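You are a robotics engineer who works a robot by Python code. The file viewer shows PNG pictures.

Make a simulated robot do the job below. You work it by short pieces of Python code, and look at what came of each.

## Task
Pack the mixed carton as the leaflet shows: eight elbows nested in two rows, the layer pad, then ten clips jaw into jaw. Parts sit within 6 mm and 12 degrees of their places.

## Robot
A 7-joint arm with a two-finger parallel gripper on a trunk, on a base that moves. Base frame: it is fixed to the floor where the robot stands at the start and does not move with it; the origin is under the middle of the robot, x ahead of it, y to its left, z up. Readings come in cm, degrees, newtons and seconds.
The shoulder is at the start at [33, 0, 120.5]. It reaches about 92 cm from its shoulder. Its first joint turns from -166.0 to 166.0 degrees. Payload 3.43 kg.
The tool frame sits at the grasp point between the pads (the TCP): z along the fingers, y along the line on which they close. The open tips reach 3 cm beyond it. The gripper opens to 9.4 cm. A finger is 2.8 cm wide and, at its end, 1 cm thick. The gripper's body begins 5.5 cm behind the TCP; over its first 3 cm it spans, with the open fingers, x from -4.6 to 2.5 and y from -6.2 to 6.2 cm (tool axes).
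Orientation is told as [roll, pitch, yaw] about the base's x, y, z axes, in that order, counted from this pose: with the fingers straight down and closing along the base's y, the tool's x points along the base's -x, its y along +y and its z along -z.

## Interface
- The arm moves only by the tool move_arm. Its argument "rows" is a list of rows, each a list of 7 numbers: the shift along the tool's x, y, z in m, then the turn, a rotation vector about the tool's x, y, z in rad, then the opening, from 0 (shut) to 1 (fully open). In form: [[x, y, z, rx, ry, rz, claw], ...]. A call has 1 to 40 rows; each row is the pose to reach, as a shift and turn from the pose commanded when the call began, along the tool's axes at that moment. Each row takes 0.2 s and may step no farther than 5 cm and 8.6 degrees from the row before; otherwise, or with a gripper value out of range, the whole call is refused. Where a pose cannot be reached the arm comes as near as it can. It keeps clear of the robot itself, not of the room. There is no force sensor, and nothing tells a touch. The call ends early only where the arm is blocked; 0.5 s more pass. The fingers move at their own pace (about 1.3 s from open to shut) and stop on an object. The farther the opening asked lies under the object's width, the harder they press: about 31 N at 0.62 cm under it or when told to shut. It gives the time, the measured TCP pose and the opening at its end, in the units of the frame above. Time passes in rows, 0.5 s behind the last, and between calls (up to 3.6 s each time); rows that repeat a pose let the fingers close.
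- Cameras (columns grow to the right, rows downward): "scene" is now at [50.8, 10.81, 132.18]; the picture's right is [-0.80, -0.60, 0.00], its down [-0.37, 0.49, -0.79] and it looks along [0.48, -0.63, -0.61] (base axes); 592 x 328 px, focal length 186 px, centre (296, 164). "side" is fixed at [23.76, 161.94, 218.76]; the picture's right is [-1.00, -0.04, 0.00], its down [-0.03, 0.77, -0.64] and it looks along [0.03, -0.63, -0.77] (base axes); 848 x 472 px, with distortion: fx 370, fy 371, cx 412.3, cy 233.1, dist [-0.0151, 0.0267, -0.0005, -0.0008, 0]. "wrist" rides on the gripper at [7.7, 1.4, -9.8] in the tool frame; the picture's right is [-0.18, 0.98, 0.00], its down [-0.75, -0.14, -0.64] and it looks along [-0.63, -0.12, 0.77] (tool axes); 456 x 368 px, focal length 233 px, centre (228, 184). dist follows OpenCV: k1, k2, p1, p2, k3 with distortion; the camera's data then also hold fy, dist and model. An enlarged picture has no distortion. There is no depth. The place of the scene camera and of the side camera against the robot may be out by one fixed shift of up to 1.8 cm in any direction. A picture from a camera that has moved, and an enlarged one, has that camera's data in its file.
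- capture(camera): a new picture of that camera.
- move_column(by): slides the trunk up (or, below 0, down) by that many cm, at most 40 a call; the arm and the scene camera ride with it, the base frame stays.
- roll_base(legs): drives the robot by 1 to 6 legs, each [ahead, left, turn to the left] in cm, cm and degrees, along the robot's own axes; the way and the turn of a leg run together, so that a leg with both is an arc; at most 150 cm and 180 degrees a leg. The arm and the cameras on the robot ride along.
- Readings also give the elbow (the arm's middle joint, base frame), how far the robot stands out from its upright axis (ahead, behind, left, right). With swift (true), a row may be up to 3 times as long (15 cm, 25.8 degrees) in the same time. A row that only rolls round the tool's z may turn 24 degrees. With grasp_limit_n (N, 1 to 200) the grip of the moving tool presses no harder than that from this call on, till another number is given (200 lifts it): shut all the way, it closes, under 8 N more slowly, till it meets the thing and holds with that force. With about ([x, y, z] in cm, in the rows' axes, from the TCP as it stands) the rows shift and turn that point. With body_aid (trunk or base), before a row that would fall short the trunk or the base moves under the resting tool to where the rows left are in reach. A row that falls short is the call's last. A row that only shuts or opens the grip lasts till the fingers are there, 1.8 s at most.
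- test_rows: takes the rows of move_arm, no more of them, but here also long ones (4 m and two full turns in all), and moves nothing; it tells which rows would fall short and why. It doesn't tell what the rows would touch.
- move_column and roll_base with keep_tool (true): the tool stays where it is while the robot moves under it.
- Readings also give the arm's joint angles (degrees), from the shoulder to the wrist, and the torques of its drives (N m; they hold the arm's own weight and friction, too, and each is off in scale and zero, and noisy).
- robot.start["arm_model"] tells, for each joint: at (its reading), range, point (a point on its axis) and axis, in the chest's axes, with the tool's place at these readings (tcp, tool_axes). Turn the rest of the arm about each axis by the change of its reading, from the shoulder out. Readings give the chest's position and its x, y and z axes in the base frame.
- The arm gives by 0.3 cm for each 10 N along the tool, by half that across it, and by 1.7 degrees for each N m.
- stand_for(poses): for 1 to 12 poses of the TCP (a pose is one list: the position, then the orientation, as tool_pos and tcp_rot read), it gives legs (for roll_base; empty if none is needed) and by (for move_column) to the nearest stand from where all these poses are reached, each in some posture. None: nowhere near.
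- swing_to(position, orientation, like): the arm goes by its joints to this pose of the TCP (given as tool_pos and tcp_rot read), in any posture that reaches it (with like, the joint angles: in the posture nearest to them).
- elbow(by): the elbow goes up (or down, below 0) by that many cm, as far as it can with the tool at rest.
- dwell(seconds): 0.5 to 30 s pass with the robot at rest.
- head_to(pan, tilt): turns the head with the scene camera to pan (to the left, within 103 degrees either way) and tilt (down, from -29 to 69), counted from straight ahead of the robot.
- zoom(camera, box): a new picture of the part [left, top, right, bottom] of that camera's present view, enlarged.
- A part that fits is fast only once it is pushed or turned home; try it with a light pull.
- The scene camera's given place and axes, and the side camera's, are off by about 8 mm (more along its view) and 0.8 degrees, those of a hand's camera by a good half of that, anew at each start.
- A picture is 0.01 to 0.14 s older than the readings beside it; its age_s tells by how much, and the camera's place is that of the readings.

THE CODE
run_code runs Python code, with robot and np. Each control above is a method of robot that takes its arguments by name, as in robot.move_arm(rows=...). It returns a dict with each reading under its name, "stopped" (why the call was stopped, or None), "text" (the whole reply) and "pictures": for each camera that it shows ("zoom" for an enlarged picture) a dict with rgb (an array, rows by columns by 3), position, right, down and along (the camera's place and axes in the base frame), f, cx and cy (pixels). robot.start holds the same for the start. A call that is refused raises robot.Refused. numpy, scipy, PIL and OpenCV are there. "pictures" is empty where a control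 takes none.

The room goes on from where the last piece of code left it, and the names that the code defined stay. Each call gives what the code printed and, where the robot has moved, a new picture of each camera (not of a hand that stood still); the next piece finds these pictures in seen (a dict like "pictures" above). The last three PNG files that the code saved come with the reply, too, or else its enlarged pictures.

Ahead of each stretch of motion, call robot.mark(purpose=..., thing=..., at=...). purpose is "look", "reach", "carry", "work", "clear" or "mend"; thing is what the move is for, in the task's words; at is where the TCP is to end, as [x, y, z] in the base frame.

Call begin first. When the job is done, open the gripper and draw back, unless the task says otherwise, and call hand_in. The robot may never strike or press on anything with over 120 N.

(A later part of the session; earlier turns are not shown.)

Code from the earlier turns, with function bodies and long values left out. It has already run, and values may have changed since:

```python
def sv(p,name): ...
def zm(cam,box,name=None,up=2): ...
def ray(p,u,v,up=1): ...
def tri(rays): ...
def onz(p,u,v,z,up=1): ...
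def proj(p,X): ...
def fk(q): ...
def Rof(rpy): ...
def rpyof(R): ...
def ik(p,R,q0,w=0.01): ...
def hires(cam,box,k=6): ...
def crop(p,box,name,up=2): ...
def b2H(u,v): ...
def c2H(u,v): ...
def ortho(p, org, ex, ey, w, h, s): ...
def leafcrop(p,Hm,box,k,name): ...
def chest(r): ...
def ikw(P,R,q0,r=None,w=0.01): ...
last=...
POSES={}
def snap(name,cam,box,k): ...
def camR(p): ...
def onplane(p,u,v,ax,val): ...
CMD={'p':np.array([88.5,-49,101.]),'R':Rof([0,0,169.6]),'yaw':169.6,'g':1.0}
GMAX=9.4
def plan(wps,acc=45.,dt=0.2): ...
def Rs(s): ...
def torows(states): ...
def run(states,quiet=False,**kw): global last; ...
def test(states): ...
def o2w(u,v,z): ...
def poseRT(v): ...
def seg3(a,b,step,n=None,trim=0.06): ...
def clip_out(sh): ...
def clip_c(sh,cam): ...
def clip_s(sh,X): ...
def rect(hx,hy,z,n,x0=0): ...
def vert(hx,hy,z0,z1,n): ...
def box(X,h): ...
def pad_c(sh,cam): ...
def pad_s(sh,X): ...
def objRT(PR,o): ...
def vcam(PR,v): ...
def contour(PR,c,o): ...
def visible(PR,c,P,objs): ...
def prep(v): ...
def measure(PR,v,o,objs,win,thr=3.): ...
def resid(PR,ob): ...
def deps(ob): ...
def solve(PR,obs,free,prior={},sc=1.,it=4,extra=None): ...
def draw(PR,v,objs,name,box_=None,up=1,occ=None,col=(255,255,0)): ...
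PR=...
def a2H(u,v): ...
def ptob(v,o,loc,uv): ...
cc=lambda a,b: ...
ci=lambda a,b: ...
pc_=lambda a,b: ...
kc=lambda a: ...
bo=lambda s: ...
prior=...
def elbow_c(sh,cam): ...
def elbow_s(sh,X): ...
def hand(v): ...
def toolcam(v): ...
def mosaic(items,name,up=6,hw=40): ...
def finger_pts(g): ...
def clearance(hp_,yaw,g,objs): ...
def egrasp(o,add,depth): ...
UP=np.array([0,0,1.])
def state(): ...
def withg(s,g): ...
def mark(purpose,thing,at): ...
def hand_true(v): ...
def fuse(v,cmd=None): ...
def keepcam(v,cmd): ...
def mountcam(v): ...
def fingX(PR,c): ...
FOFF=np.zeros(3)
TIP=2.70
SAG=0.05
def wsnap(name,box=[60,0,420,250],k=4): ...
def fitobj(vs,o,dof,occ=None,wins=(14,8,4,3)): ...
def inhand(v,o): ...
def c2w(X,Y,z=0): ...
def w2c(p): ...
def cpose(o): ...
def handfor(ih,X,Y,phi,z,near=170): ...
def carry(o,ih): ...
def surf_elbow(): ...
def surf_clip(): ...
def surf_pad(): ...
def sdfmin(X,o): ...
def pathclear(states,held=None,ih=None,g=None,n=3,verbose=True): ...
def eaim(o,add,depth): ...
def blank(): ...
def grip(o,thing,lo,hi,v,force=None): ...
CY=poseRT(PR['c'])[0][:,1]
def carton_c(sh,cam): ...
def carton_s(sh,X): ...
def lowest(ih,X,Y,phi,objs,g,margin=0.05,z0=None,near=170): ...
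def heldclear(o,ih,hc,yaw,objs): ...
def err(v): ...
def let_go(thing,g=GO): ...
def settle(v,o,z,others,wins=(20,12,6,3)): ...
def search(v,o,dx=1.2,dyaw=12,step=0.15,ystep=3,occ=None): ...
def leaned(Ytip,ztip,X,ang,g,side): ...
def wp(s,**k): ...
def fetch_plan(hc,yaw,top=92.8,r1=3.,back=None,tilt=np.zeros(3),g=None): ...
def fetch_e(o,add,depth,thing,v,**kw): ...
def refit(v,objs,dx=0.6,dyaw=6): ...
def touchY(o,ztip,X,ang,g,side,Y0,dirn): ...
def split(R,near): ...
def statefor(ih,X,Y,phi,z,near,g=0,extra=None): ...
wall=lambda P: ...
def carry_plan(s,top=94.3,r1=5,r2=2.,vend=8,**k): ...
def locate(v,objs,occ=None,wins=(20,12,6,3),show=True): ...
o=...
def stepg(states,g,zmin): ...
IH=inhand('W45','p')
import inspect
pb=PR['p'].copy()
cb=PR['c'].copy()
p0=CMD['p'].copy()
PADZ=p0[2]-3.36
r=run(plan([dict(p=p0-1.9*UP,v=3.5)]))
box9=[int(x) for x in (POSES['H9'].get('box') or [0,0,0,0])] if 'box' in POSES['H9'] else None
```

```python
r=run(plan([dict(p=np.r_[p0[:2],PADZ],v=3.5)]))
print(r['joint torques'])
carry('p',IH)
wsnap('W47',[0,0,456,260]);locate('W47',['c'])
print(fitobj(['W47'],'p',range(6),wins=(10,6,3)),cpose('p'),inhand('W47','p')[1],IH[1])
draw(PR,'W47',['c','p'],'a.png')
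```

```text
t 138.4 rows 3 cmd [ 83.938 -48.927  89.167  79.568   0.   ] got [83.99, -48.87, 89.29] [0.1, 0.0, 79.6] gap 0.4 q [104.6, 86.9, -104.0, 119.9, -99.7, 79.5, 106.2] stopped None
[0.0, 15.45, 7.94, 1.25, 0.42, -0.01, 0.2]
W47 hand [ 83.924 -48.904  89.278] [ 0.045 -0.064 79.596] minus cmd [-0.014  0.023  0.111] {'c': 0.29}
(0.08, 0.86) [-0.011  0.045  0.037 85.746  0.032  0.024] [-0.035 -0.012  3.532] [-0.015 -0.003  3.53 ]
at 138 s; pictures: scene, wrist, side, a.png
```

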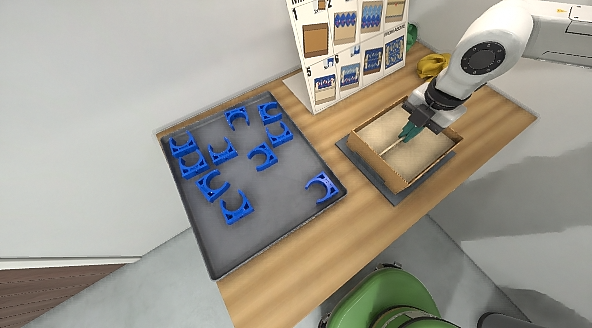

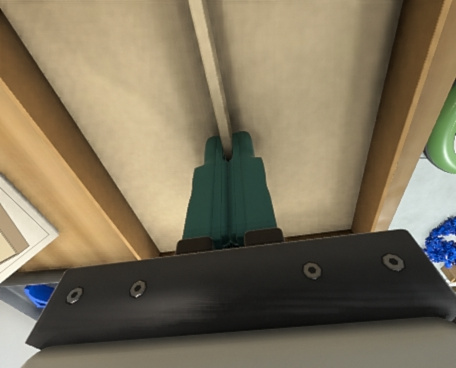

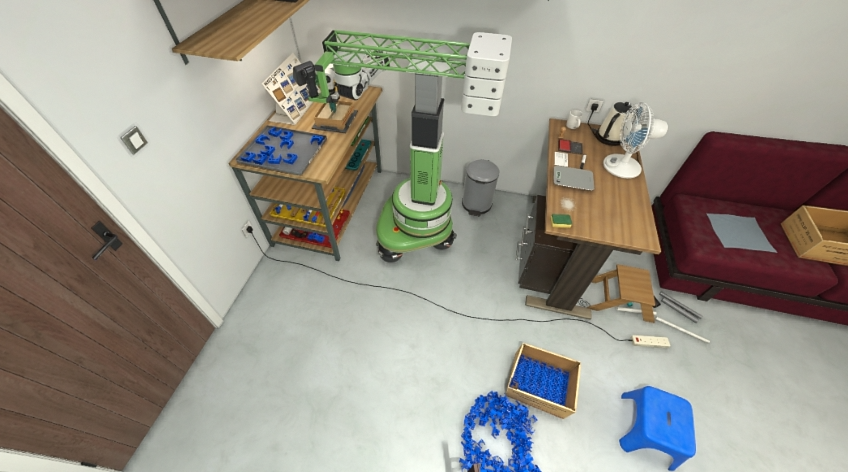

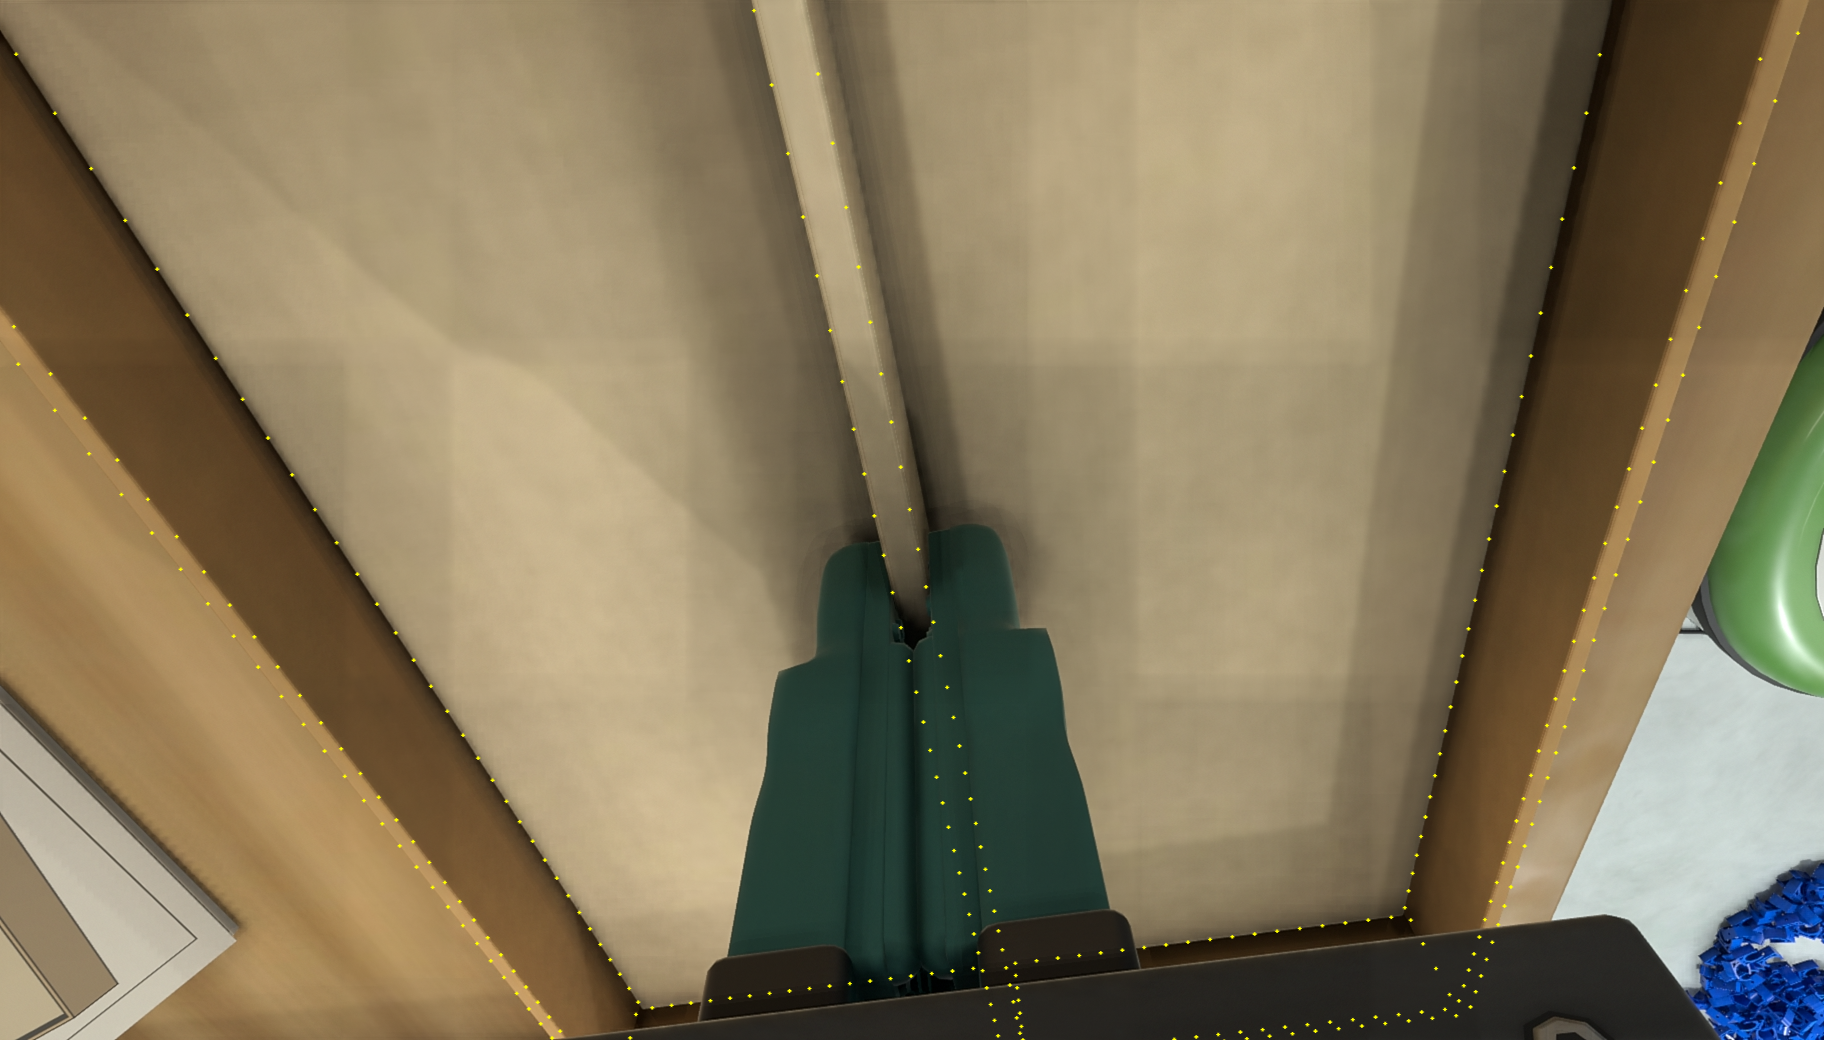

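```python
import matplotlib
matplotlib.use('Agg')
import matplotlib.pyplot as plt
o=clip_out(PR['ksh']);print(np.round(o,2).tolist());print(PR['ksh'],PR['csh'] if 'csh' in PR else None,PR['psh'] if 'psh' in PR else None)
print([k for k in PR.keys() if not k.startswith('n')])
fig,ax=plt.subplots(1,2,figsize=(18,10))
def outl(x,y,a):
    c,s=np.cos(np.radians(a)),np.sin(np.radians(a));q=o@np.array([[c,s],[-s,c]])+[x,y];return np.vstack([q,q[:1]])
for Y in (-6.87,0,6.87):
    for sg in (1,-1):
        q=outl(sg*8.85,Y,180 if sg>0 else 0);ax[0].plot(-q[:,1],q[:,0],'b')
for Y in (-3.43,3.43):
    for sg in (1,-1):
        q=outl(sg*.35,Y,0 if sg>0 else 180);ax[0].plot(-q[:,1],q[:,0],'r')
ax[0].plot([-10.41,10.41,10.41,-10.41,-10.41],[-9.02,-9.02,9.02,9.02,-9.02],'k');ax[0].set_aspect(1);ax[0].grid()
for i in range(1,11):
    k='k%d'%i;q=outl(*PR[k][:3]);ax[1].plot(-q[:,1],q[:,0],'b');ax[1].text(-PR[k][1],PR[k][0],k)
T=np.array([(94.0,6.4),(85.5,-28.8),(125.9,-38.7),(134.9,-3.6),(94.0,6.4)]);ax[1].plot(-T[:,1],T[:,0],'k');ax[1].set_aspect(1);ax[1].grid()
plt.tight_layout();plt.savefig('a.png',dpi=90)
```

```text
Traceback (most recent call last):
  File "code78", line 1, in <module>
    import matplotlib
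ModuleNotFoundError: No module named 'matplotlib'
at 138 s; pictures: none, as the robot has not moved
```

```python
from PIL import Image,ImageDraw
OUT=clip_out(PR['ksh']);print(np.round(OUT,2).tolist());print(PR['ksh'])
print([k for k in PR.keys() if not k.startswith('n')])
def outl(x,y,a):
    c,s=np.cos(np.radians(a)),np.sin(np.radians(a));q=OUT@np.array([[c,s],[-s,c]])+[x,y];return np.vstack([q,q[:1]])
im=Image.new('RGB',(1900,950),'white');d=ImageDraw.Draw(im)
def pl(q,c,o,s,ctr): d.line([(o[0]-(p[1]-ctr[1])*s,o[1]-(p[0]-ctr[0])*s) for p in q],fill=c,width=2)
A=((460,475),42,(0,0));B=((1420,475),18,(110,-16))
for Y in (-6.87,0,6.87):
    for sg in (1,-1): pl(outl(sg*8.85,Y,180 if sg>0 else 0),'blue',*A)
for Y in (-3.43,3.43):
    for sg in (1,-1): pl(outl(sg*.35,Y,0 if sg>0 else 180),'red',*A)
pl(np.array([[9.02,10.41],[9.02,-10.41],[-9.02,-10.41],[-9.02,10.41],[9.02,10.41]]),'black',*A)
for i in range(1,11):
    k='k%d'%i;pl(outl(*PR[k][:3]),'blue',*B);d.text((1420-(PR[k][1]+16)*18,475-(PR[k][0]-110)*18),k,fill='red')
pl(np.array([(94.0,6.4),(85.5,-28.8),(125.9,-38.7),(134.9,-3.6),(94.0,6.4)]),'black',*B)
im.save('a.png')
z=robot.zoom(camera='scene',box=[150,85,350,285]);Image.fromarray(z['pictures']['zoom']['rgb']).save('b.png')
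z=robot.zoom(camera='scene',box=[300,30,410,115]);Image.fromarray(z['pictures']['zoom']['rgb']).save('c.png')
```

```text
[[0.0, 3.29], [0.53, 3.29], [0.53, 3.14], [2.99, 3.14], [3.79, 3.01], [4.26, 3.04], [4.94, 2.96], [5.79, 2.62], [6.12, 2.55], [6.22, 2.37], [5.97, 2.07], [5.7, 2.0], [5.44, 2.17], [5.17, 2.3], [4.88, 2.4], [4.58, 2.47], [4.27, 2.5], [3.97, 2.49], [3.66, 2.44], [3.37, 2.35], [3.09, 2.23], [2.82, 2.08], [2.58, 1.89], [2.36, 1.68], [2.16, 1.44], [2.0, 1.18], [1.87, 0.9], [1.78, 0.61], [1.72, 0.31], [1.71, 0.0], [1.72, -0.31], [1.78, -0.61], [1.87, -0.9], [2.0, -1.18], [2.16, -1.44], [2.36, -1.68], [2.58, -1.89], [2.82, -2.08], [3.09, -2.23], [3.37, -2.35], [3.66, -2.44], [3.97, -2.49], [4.27, -2.5], [4.58, -2.47], [4.88, -2.4], [5.17, -2.3], [5.44, -2.17], [5.7, -2.0], [5.97, -2.07], [6.22, -2.37], [6.12, -2.55], [5.79, -2.62], [4.94, -2.96], [4.26, -3.04], [3.79, -3.01], [2.99, -3.14], [0.53, -3.14], [0.53, -3.29], [0.0, -3.29]]
[0.532 3.294 3.14  2.994 3.793 3.006 4.261 3.041 4.935 2.962 5.788 2.622 6.122 2.546 6.219 2.374 5.972 2.068 4.202 2.497 5.701 2.219 0.632 1.485 2.733 2.44  1.36  1.118]
['scene', 'wrist', 'tray', 'esh', 'ksh', 'csh', 'psh', 'e1', 'e2', 'e3', 'e4', 'e5', 'e6', 'e7', 'e8', 'k1', 'k2', 'k3', 'k4', 'k5', 'k6', 'k7', 'k8', 'k9', 'k10', 'c', 'p', 'fing', 'e4old']
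at 138 s; pictures: a.png, b.png, c.png
```

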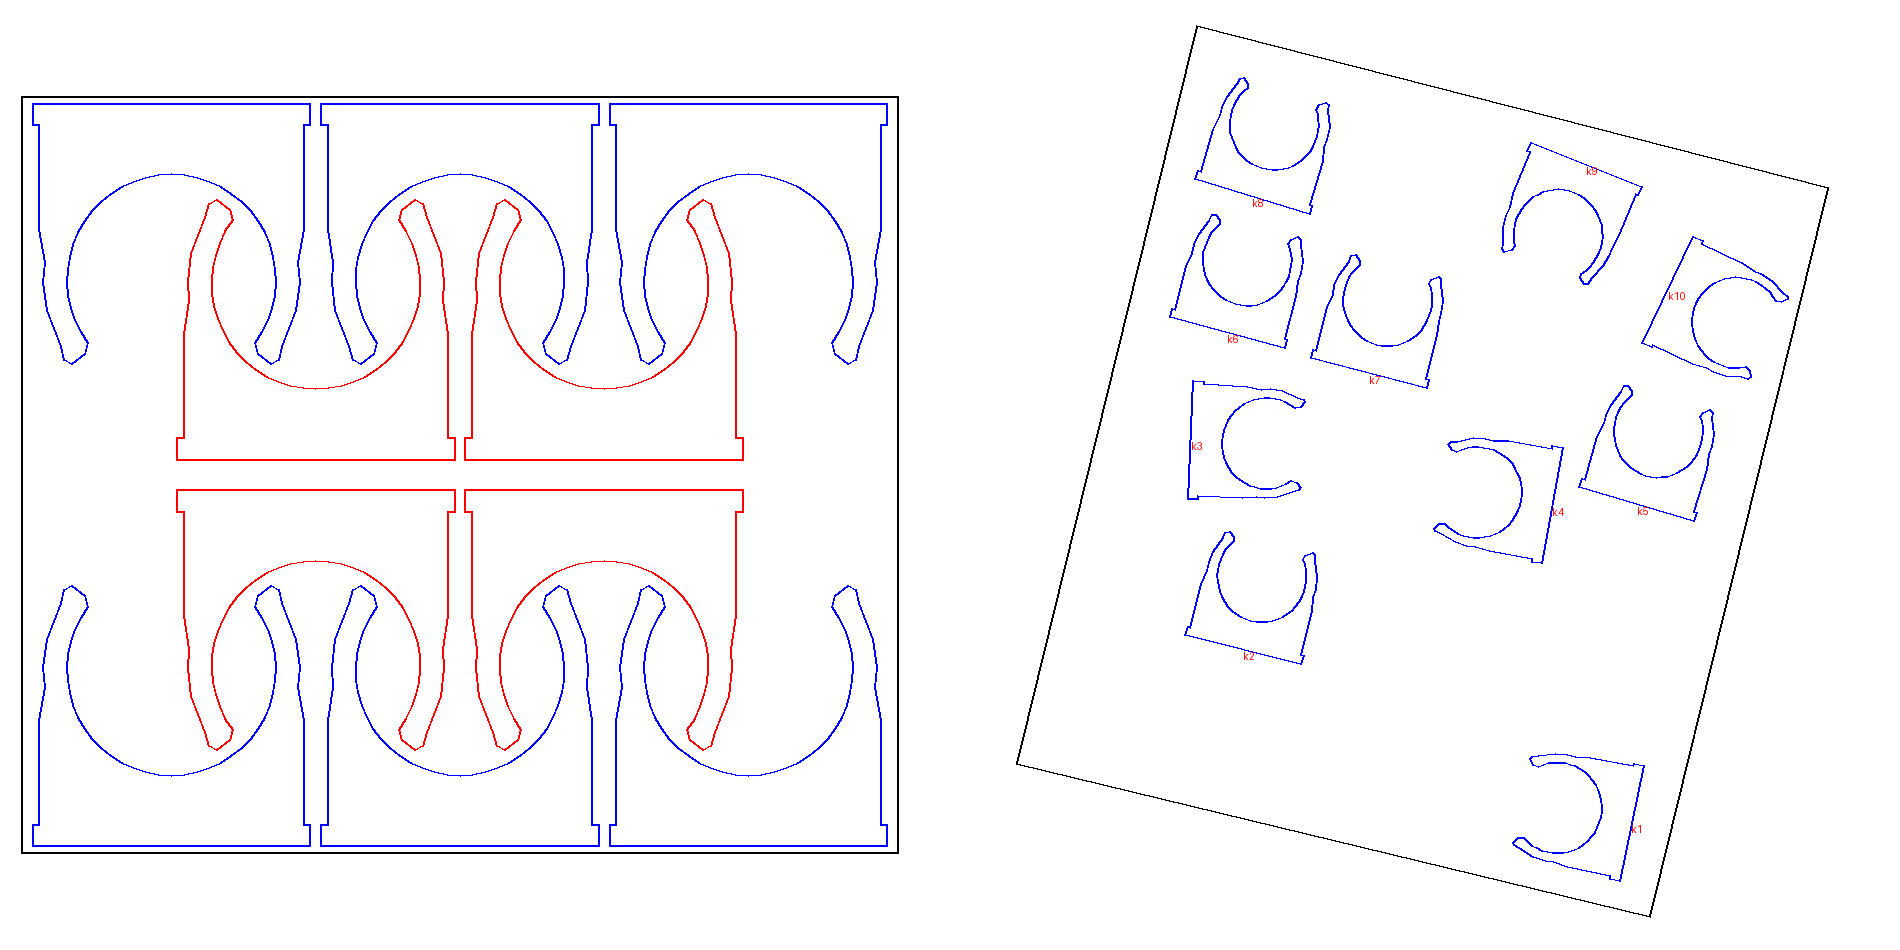

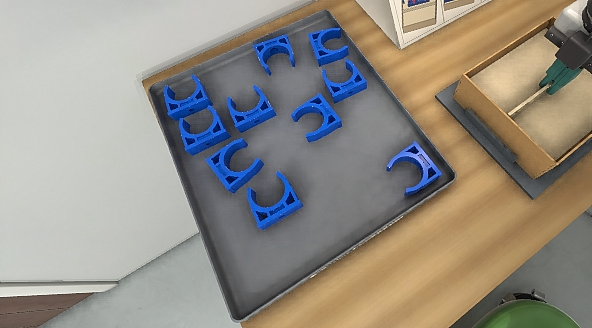

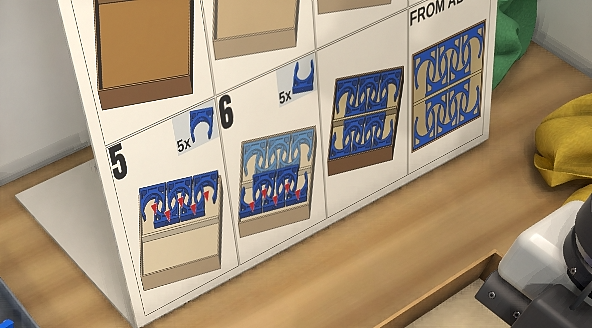

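```python
import cv2
p=hires('scene',[300,30,410,115],6);rgb=p['rgb'];print(rgb.shape)
big=cv2.resize(rgb,None,fx=3,fy=3,interpolation=cv2.INTER_CUBIC)
Image.fromarray(big).save('a.png')
import os;print([f for f in os.listdir('.') if f.endswith('.png')])
```

```text
(510, 660, 3)
['a.png', 'c.png', 'b.png']
at 138 s; pictures: a.png
```

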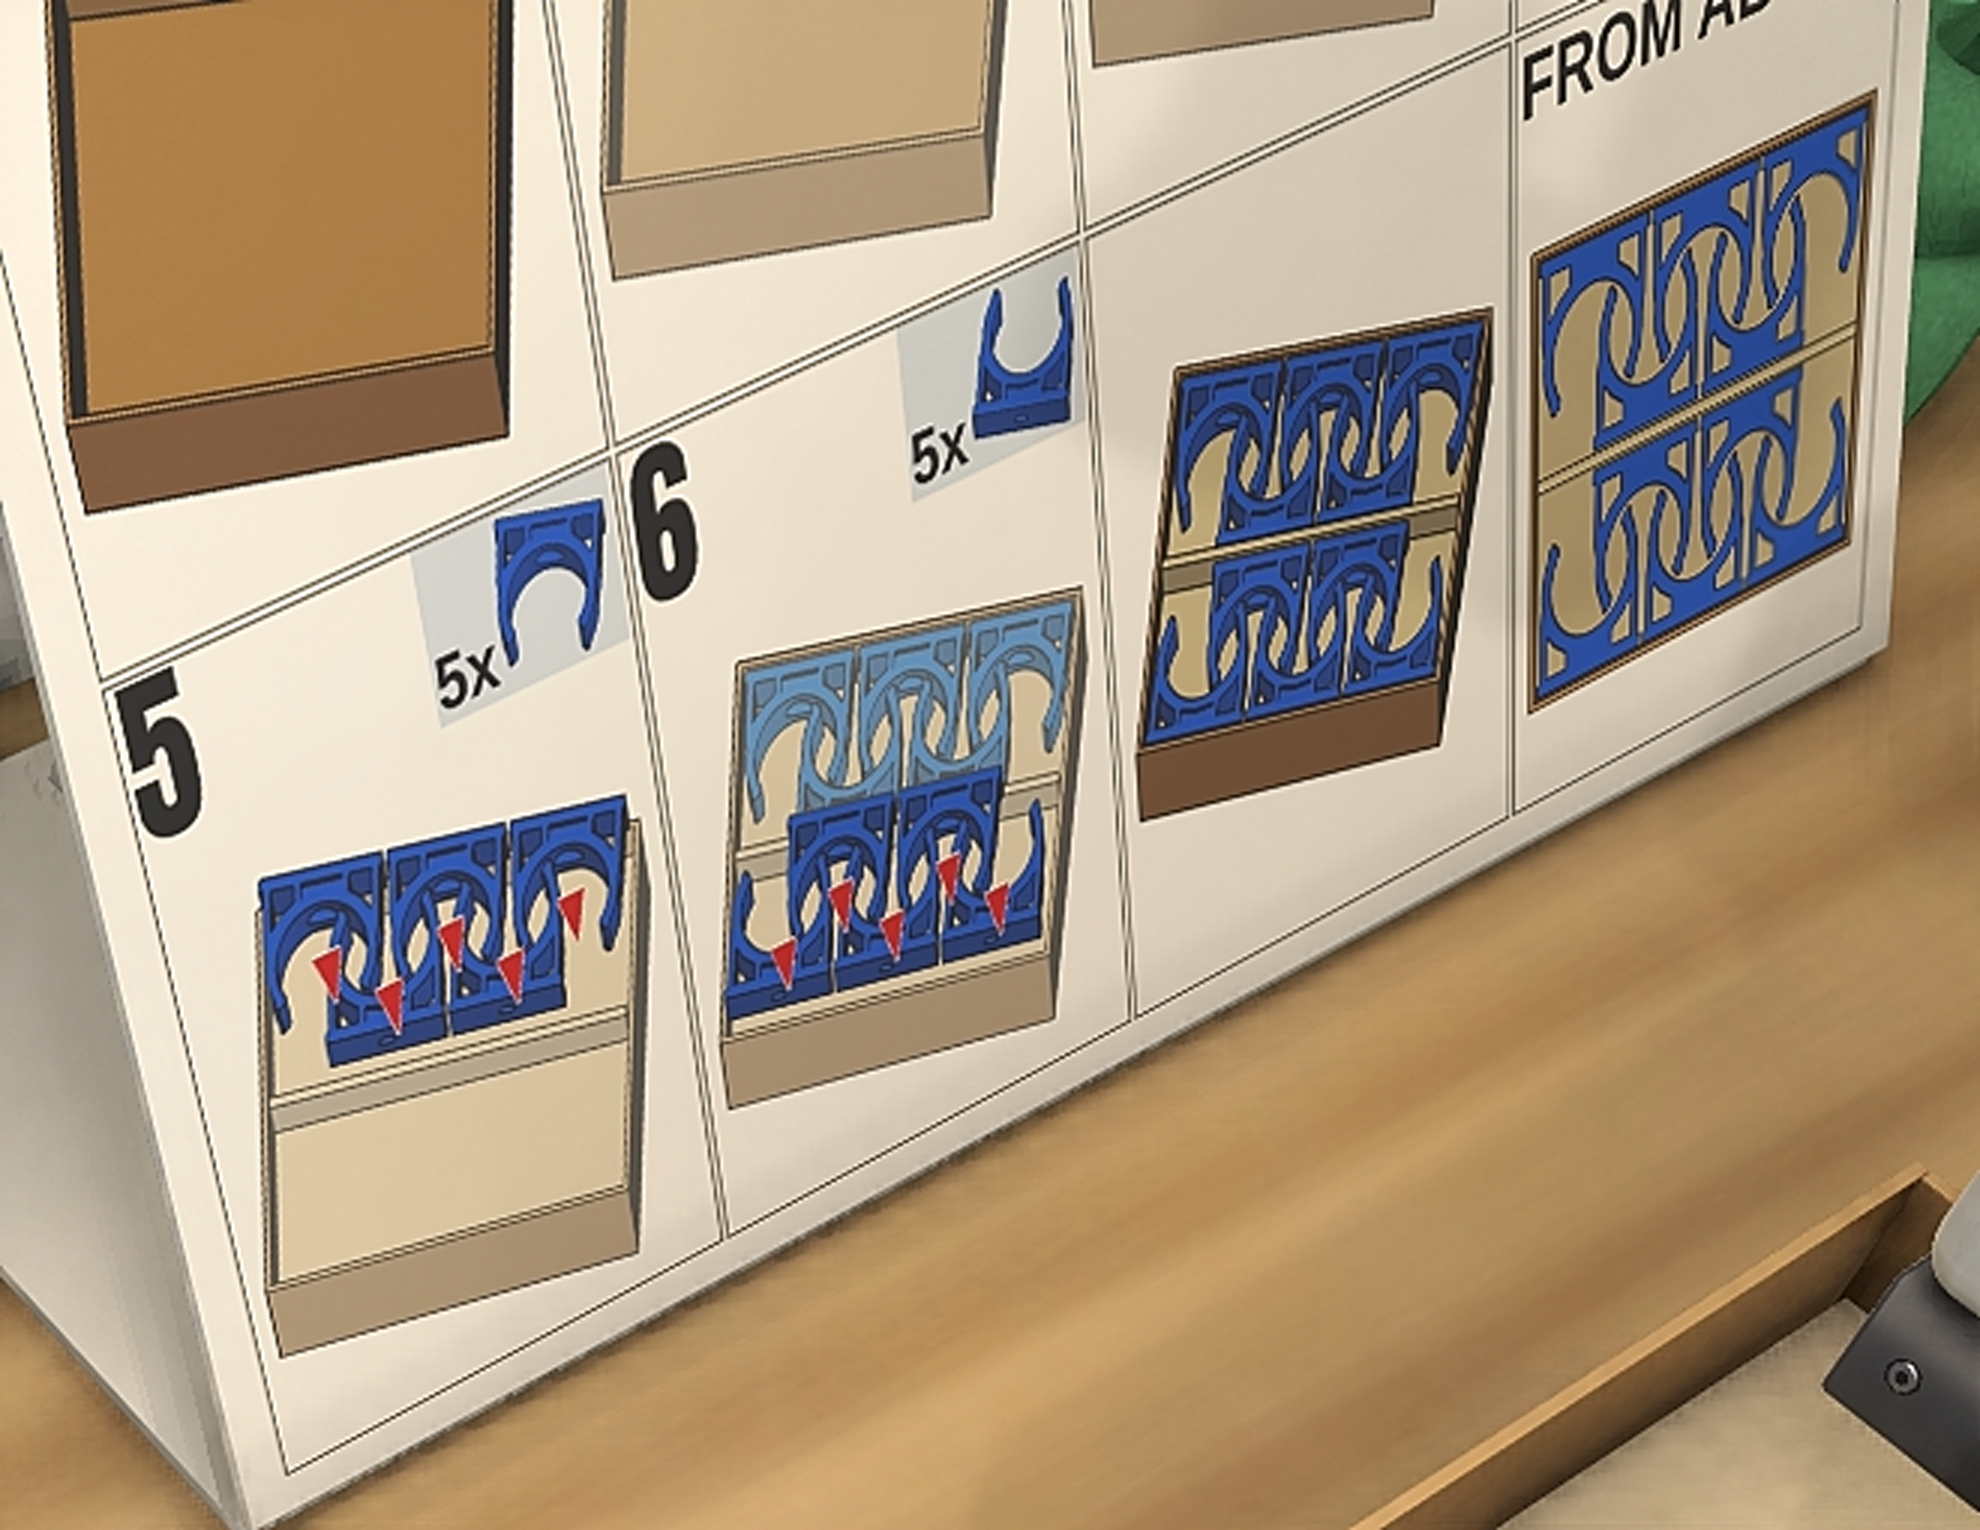

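```python
print(PR['tray'],PR['csh'],PR['psh'],PR['fing'],FOFF,GMAX)
KH=PR['ksh'][21];KTOP=80.70+KH
print(objRT(PR,'k1'))
def kgrasp(o,typ,depth=0.6,s=2.1,lean=0.,near=170,off=0.):
    R,t=objRT(PR,o);yaw=PR[o][2]+(180 if typ=='J' else 0);yaw=(yaw-near+180)%360-180+near
    st=np.r_[0,0,0,yaw,0,np.zeros(3)]
    if lean:
        ax=R[:,1]*np.sign(R[:,1]@CY);st[5:]=-ax*lean
    Rh=Rs(st);tip=t+R@[s,off,KH/2-depth]
    st[:3]=tip-Rh@[0,0,TIP]+SAG*UP
    return st
TC=np.array([(94.0,6.4),(85.5,-28.8),(125.9,-38.7),(134.9,-3.6)])
def trayd(P):
    ds=[]
    for i in range(4):
        a,b=TC[i],TC[(i+1)%4];u=(b-a)/np.linalg.norm(b-a);n=np.array([-u[1],u[0]]);ds.append(((P[:,:2]-a)@n).min())
    return round(min(ds),2)
def fclear(st,g,objs):
    F=finger_pts(g)@Rs(st).T+st[:3]-SAG*UP
    return {k:round(sdfmin(F,k),2) for k in objs if np.linalg.norm(objRT(PR,k)[1][:2]-st[:2])<14},trayd(F[F[:,2]<83.2])
left=set('k%d'%i for i in range(1,11))
for o,typ,lean in [('k1','B',0),('k4','B',0),('k10','B',0),('k5','J',0),('k2','J',0),('k8','J',10),('k7','J',0),('k6','J',0),('k9','B',10),('k3','B',0)]:
    st=kgrasp(o,typ,lean=lean);print(o,st,fclear(st,7.1,left),'wall',round(wall(st[:3]),1),'tool z',Rs(st)[:,2]);left.discard(o)
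```

```text
[80.698] [ 9.007 10.402  0.272  6.405  6.641  0.281  0.03   0.005 -0.023  0.047] [ 8.836 10.245  0.199  0.226  2.376 10.199] [1.361 0.08  2.67  3.194] [0. 0. 0.] 9.4
(array([[ 0.202, -0.979,  0.   ],
       [ 0.979,  0.202,  0.   ],
       [ 0.   ,  0.   ,  1.   ]]), array([ 90.653, -27.749,  81.808]))
k1 [ 91.077 -25.692  85.067  78.356   0.      0.      0.      0.   ] ({'k1': 0.31}, np.float64(0.05)) wall 43.2 tool z [ 0.  0. -1.]
k4 [108.664 -21.257  85.067  80.132   0.      0.      0.      0.   ] ({'k4': 0.31, 'k5': 1.85, 'k7': 1.71}, np.float64(11.13)) wall 26.9 tool z [ 0.  0. -1.]
k10 [119.358 -31.684  85.067 244.541   0.      0.      0.      0.   ] ({'k5': 1.2, 'k9': 1.7, 'k10': 0.31}, np.float64(2.95)) wall 14.3 tool z [ 0.  0. -1.]
k5 [110.369 -28.638  85.067 163.28    0.      0.      0.      0.   ] ({'k5': 0.31}, np.float64(1.41)) wall 23.7 tool z [ 0.  0. -1.]
k2 [102.302  -6.703  85.067 165.854   0.      0.      0.      0.   ] ({'k3': 1.71, 'k2': 0.31}, np.float64(6.15)) wall 36.2 tool z [ 0.  0. -1.]
k8 [127.006  -7.157  85.026 163.143   0.     -2.9    -9.57   -0.   ] ({'k8': 0.26, 'k7': 2.07, 'k6': 1.73}, np.float64(0.68)) wall 11.9 tool z [ 0.166 -0.05  -0.985]
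k7 [117.654 -13.679  85.067 165.516   0.      0.      0.      0.   ] ({'k3': 2.07, 'k7': 0.31, 'k6': 0.28}, np.float64(9.27)) wall 19.7 tool z [ 0.  0. -1.]
k6 [119.896  -5.843  85.067 164.757   0.      0.      0.      0.   ] ({'k3': 1.96, 'k6': 0.31}, np.float64(1.11)) wall 19.1 tool z [ 0.  0. -1.]
k9 [124.855 -24.283  85.026 158.161   0.     -3.72   -9.282  -0.   ] ({'k9': 0.32}, np.float64(2.16)) wall 10.4 tool z [ 0.161 -0.065 -0.985]
k3 [111.849  -5.373  85.067 267.267   0.      0.      0.      0.   ] ({'k3': 0.31}, np.float64(4.94)) wall 27.1 tool z [ 0.  0. -1.]
at 138 s; pictures: none, as the robot has not moved
```

```python
def hsnap(name,box):
    p=snap(name,'scene',box,6);PR['n'+name]=np.zeros(6);prior['n'+name]=prior['nH1'];return p
hsnap('H10',[150,85,350,285])
draw(PR,'H10',['k%d'%i for i in range(1,11)],'a.png')
im=Image.open('a.png');print(im.size);d=ImageDraw.Draw(im);c=vcam(PR,'H10')
uv=proj(c,np.c_[np.vstack([TC,TC[:1]]),np.full(5,82.7)]);d.line([tuple(x) for x in uv],fill='red',width=1);im.save('a.png')
print([ (k,np.round(v['cmd'][0],1).tolist()) for k,v in POSES.items() if k[0]=='W' and 'cmd' in v and v['cmd'][0][1]>-36])
```

```text
(1200, 1200)
[('W2', [101.2, -17.6, 93.0]), ('W4', [101.2, -18.2, 90.0]), ('W5', [100.9, -16.9, 84.6]), ('W6', [100.9, -16.9, 84.6]), ('W9', [101.0, -27.1, 84.7]), ('W10', [101.0, -27.1, 84.7]), ('W14', [93.3, -16.5, 84.9]), ('W15', [93.3, -16.5, 84.9]), ('W21', [110.7, -13.6, 85.0]), ('W22', [110.7, -13.6, 85.0]), ('W26', [126.2, -15.9, 84.5]), ('W27', [126.2, -15.9, 84.5]), ('W30', [97.4, 0.2, 84.7]), ('W31', [97.4, 0.2, 84.7]), ('W35', [95.3, -8.2, 84.7]), ('W36', [95.3, -8.2, 84.7]), ('W40', [116.6, -22.2, 85.0]), ('W41', [116.6, -22.2, 85.0])]
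at 138 s; pictures: a.png
```

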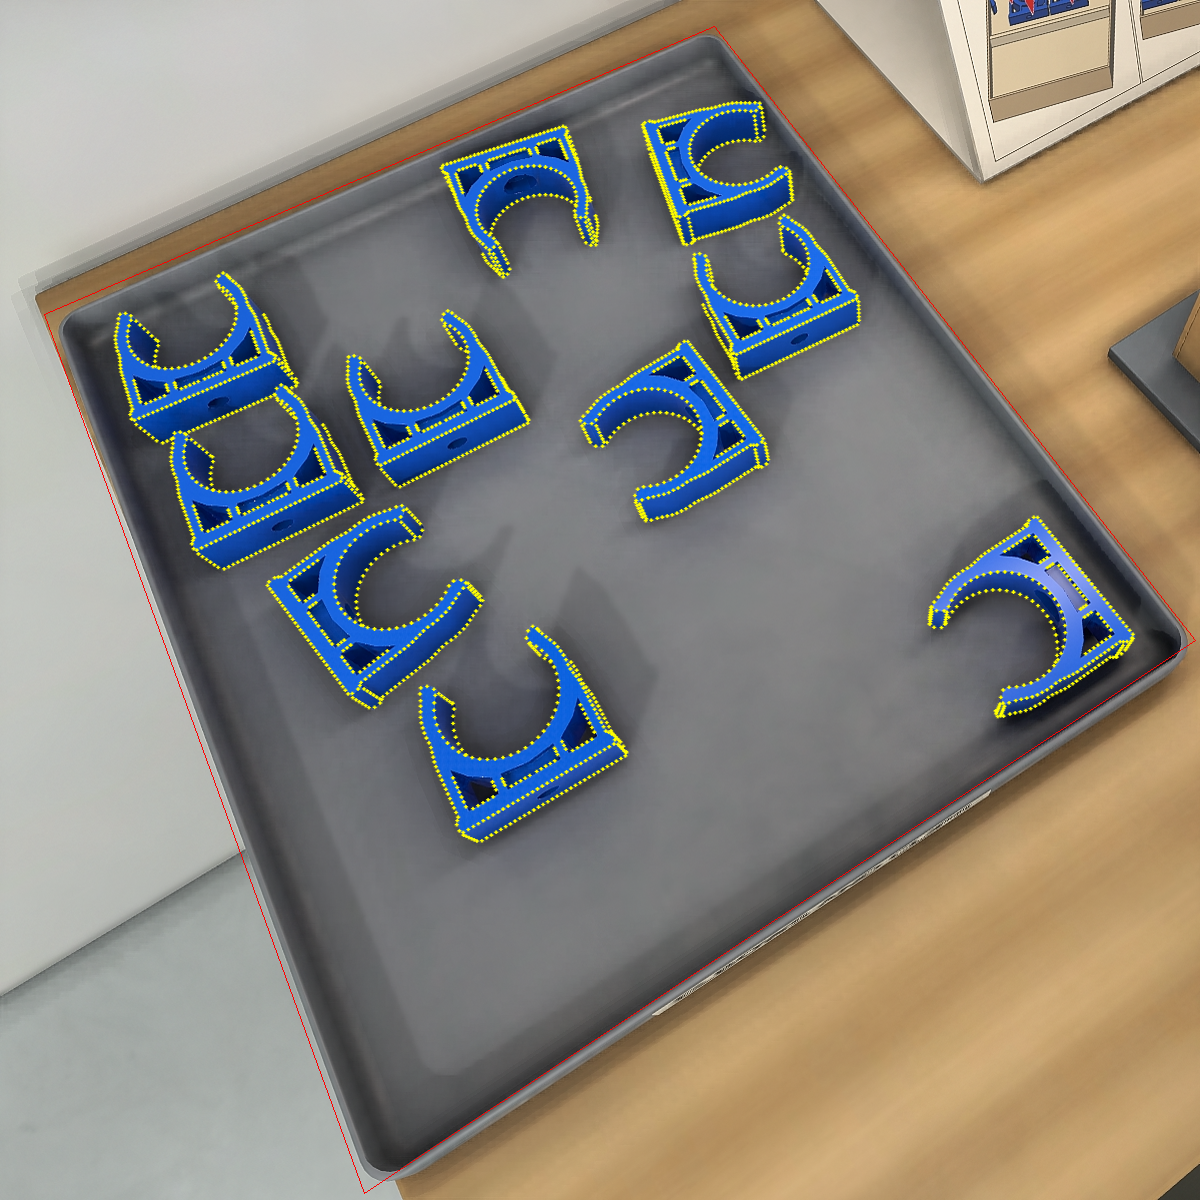

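```python
for v,n in (('W2','a.png'),('W9','b.png'),('W26','c.png')):
    rgb=POSES[v]['rgb'];im=Image.fromarray(rgb.astype(np.uint8));d=ImageDraw.Draw(im);c=vcam(PR,v)
    for z,col in ((82.7,'red'),):
        P=np.vstack([TC[i]+(TC[(i+1)%4]-TC[i])*t for i in range(4) for t in np.linspace(0,1,80)]);P=np.c_[P,np.full(len(P),z)]
        ok=(P-c['position'])@c['along']>1
        for x in proj(c,P[ok]): d.ellipse([x[0]-2,x[1]-2,x[0]+2,x[1]+2],fill=col)
    im.save(n);print(v,im.size,c['position'])
```

```text
W2 (1824, 1048) [104.311 -24.852 102.53 ]
W9 (1040, 840) [102.707 -34.675  94.264]
W26 (1080, 750) [132.581 -14.135  94.862]
at 138 s; pictures: a.png, b.png, c.png
```

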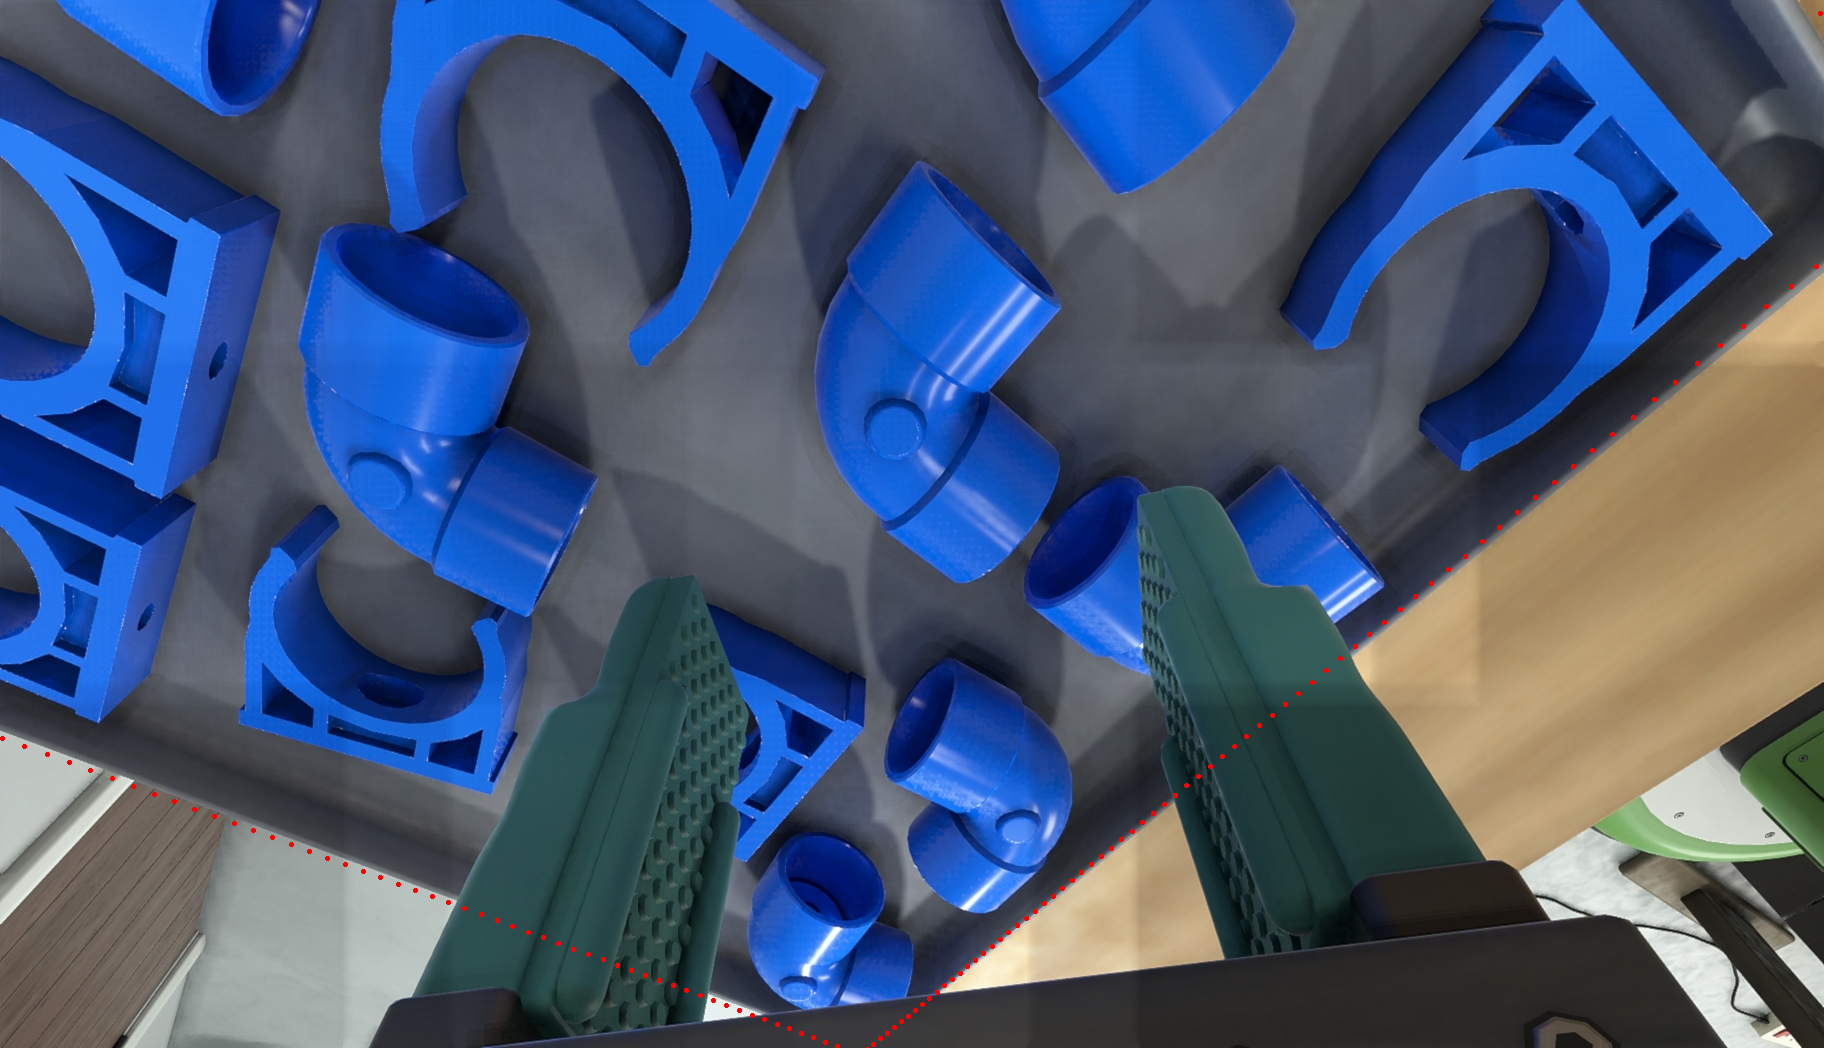

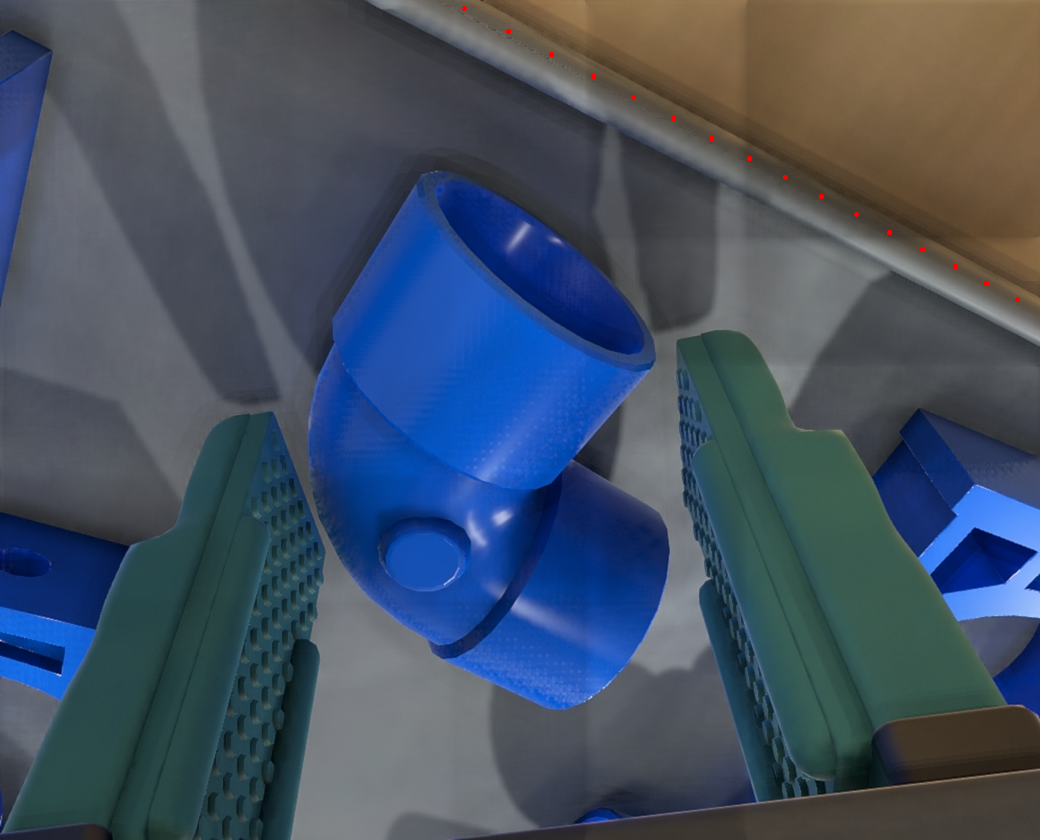

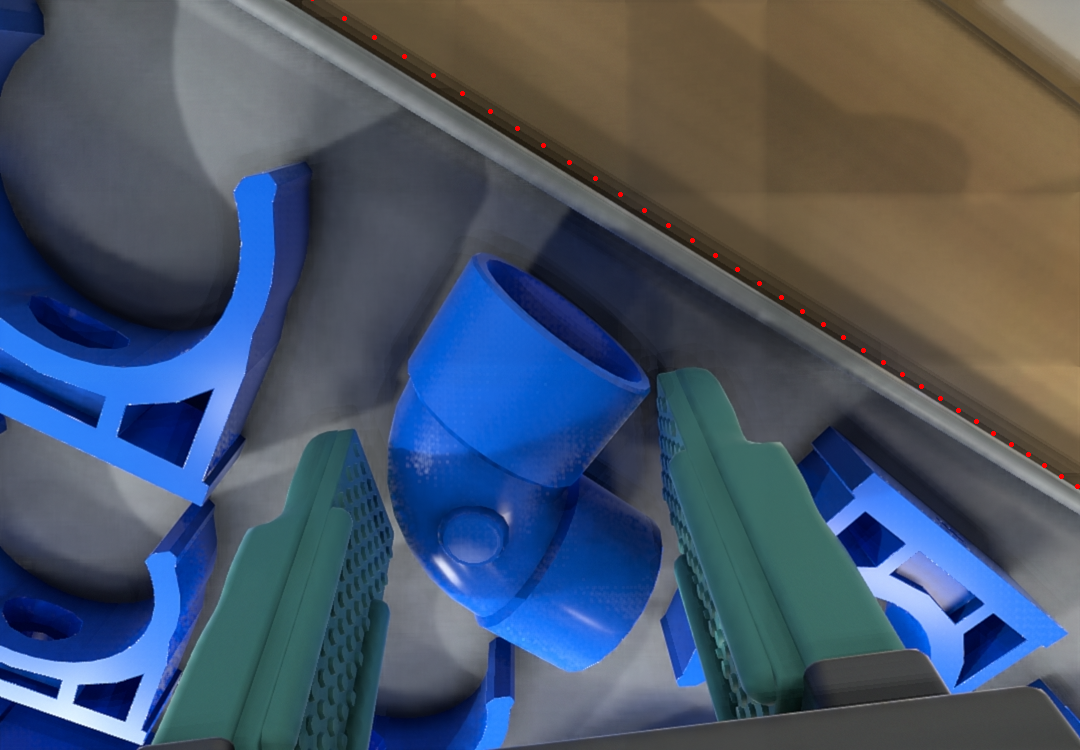

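```python
def sideframe(i):
    a,b=TC[i],TC[(i+1)%4];u=(b-a)/np.linalg.norm(b-a);n=np.array([-u[1],u[0]]);return a,u,n,np.linalg.norm(b-a)
from scipy.ndimage import map_coordinates
def strip(v,i,z,t0,t1,w=1.5):
    a,u,n,L=sideframe(i);c=vcam(PR,v);T,D=np.meshgrid(np.arange(t0,t1,0.02),np.arange(-w,w,0.02))
    P=np.c_[(a+T.ravel()[:,None]*u+D.ravel()[:,None]*n),np.full(T.size,z)];uv=proj(c,P)
    rgb=POSES[v]['rgb'].astype(float)
    return np.stack([map_coordinates(rgb[...,k],[uv[:,1],uv[:,0]],order=1).reshape(T.shape) for k in range(3)],-1)
def stack(specs,name):
    rows=[]
    for v,i,z,t0,t1 in specs:
        s=np.clip(strip(v,i,z,t0,t1)*1.5,0,255).astype(np.uint8);s[75,::6]=(255,0,0);s[50,::12]=(255,255,0);s[100,::12]=(255,255,0);s[125,::12]=(0,255,0)
        im=Image.fromarray(s);ImageDraw.Draw(im).text((3,3),'%s side %d z %.1f'%(v,i,z),fill='red');rows+= [np.array(im),np.full((4,s.shape[1],3),255,np.uint8)]
    Image.fromarray(np.vstack(rows)).save(name)
# side 0: near, 1: right, 2: far, 3: left
stack([(v,0,82.7,0,36) for v in ('H10','W2','W4','W14','W35')]+[(v,1,82.7,0,36) for v in ('H10','W9','W4','W40')],'a.png')
stack([(v,3,82.7,0,36) for v in ('H10','W2','W4','W30','W21','W26')]+[(v,2,82.7,0,36) for v in ('H10','W26')],'b.png')
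```

```text
at 138 s; pictures: a.png, b.png
```

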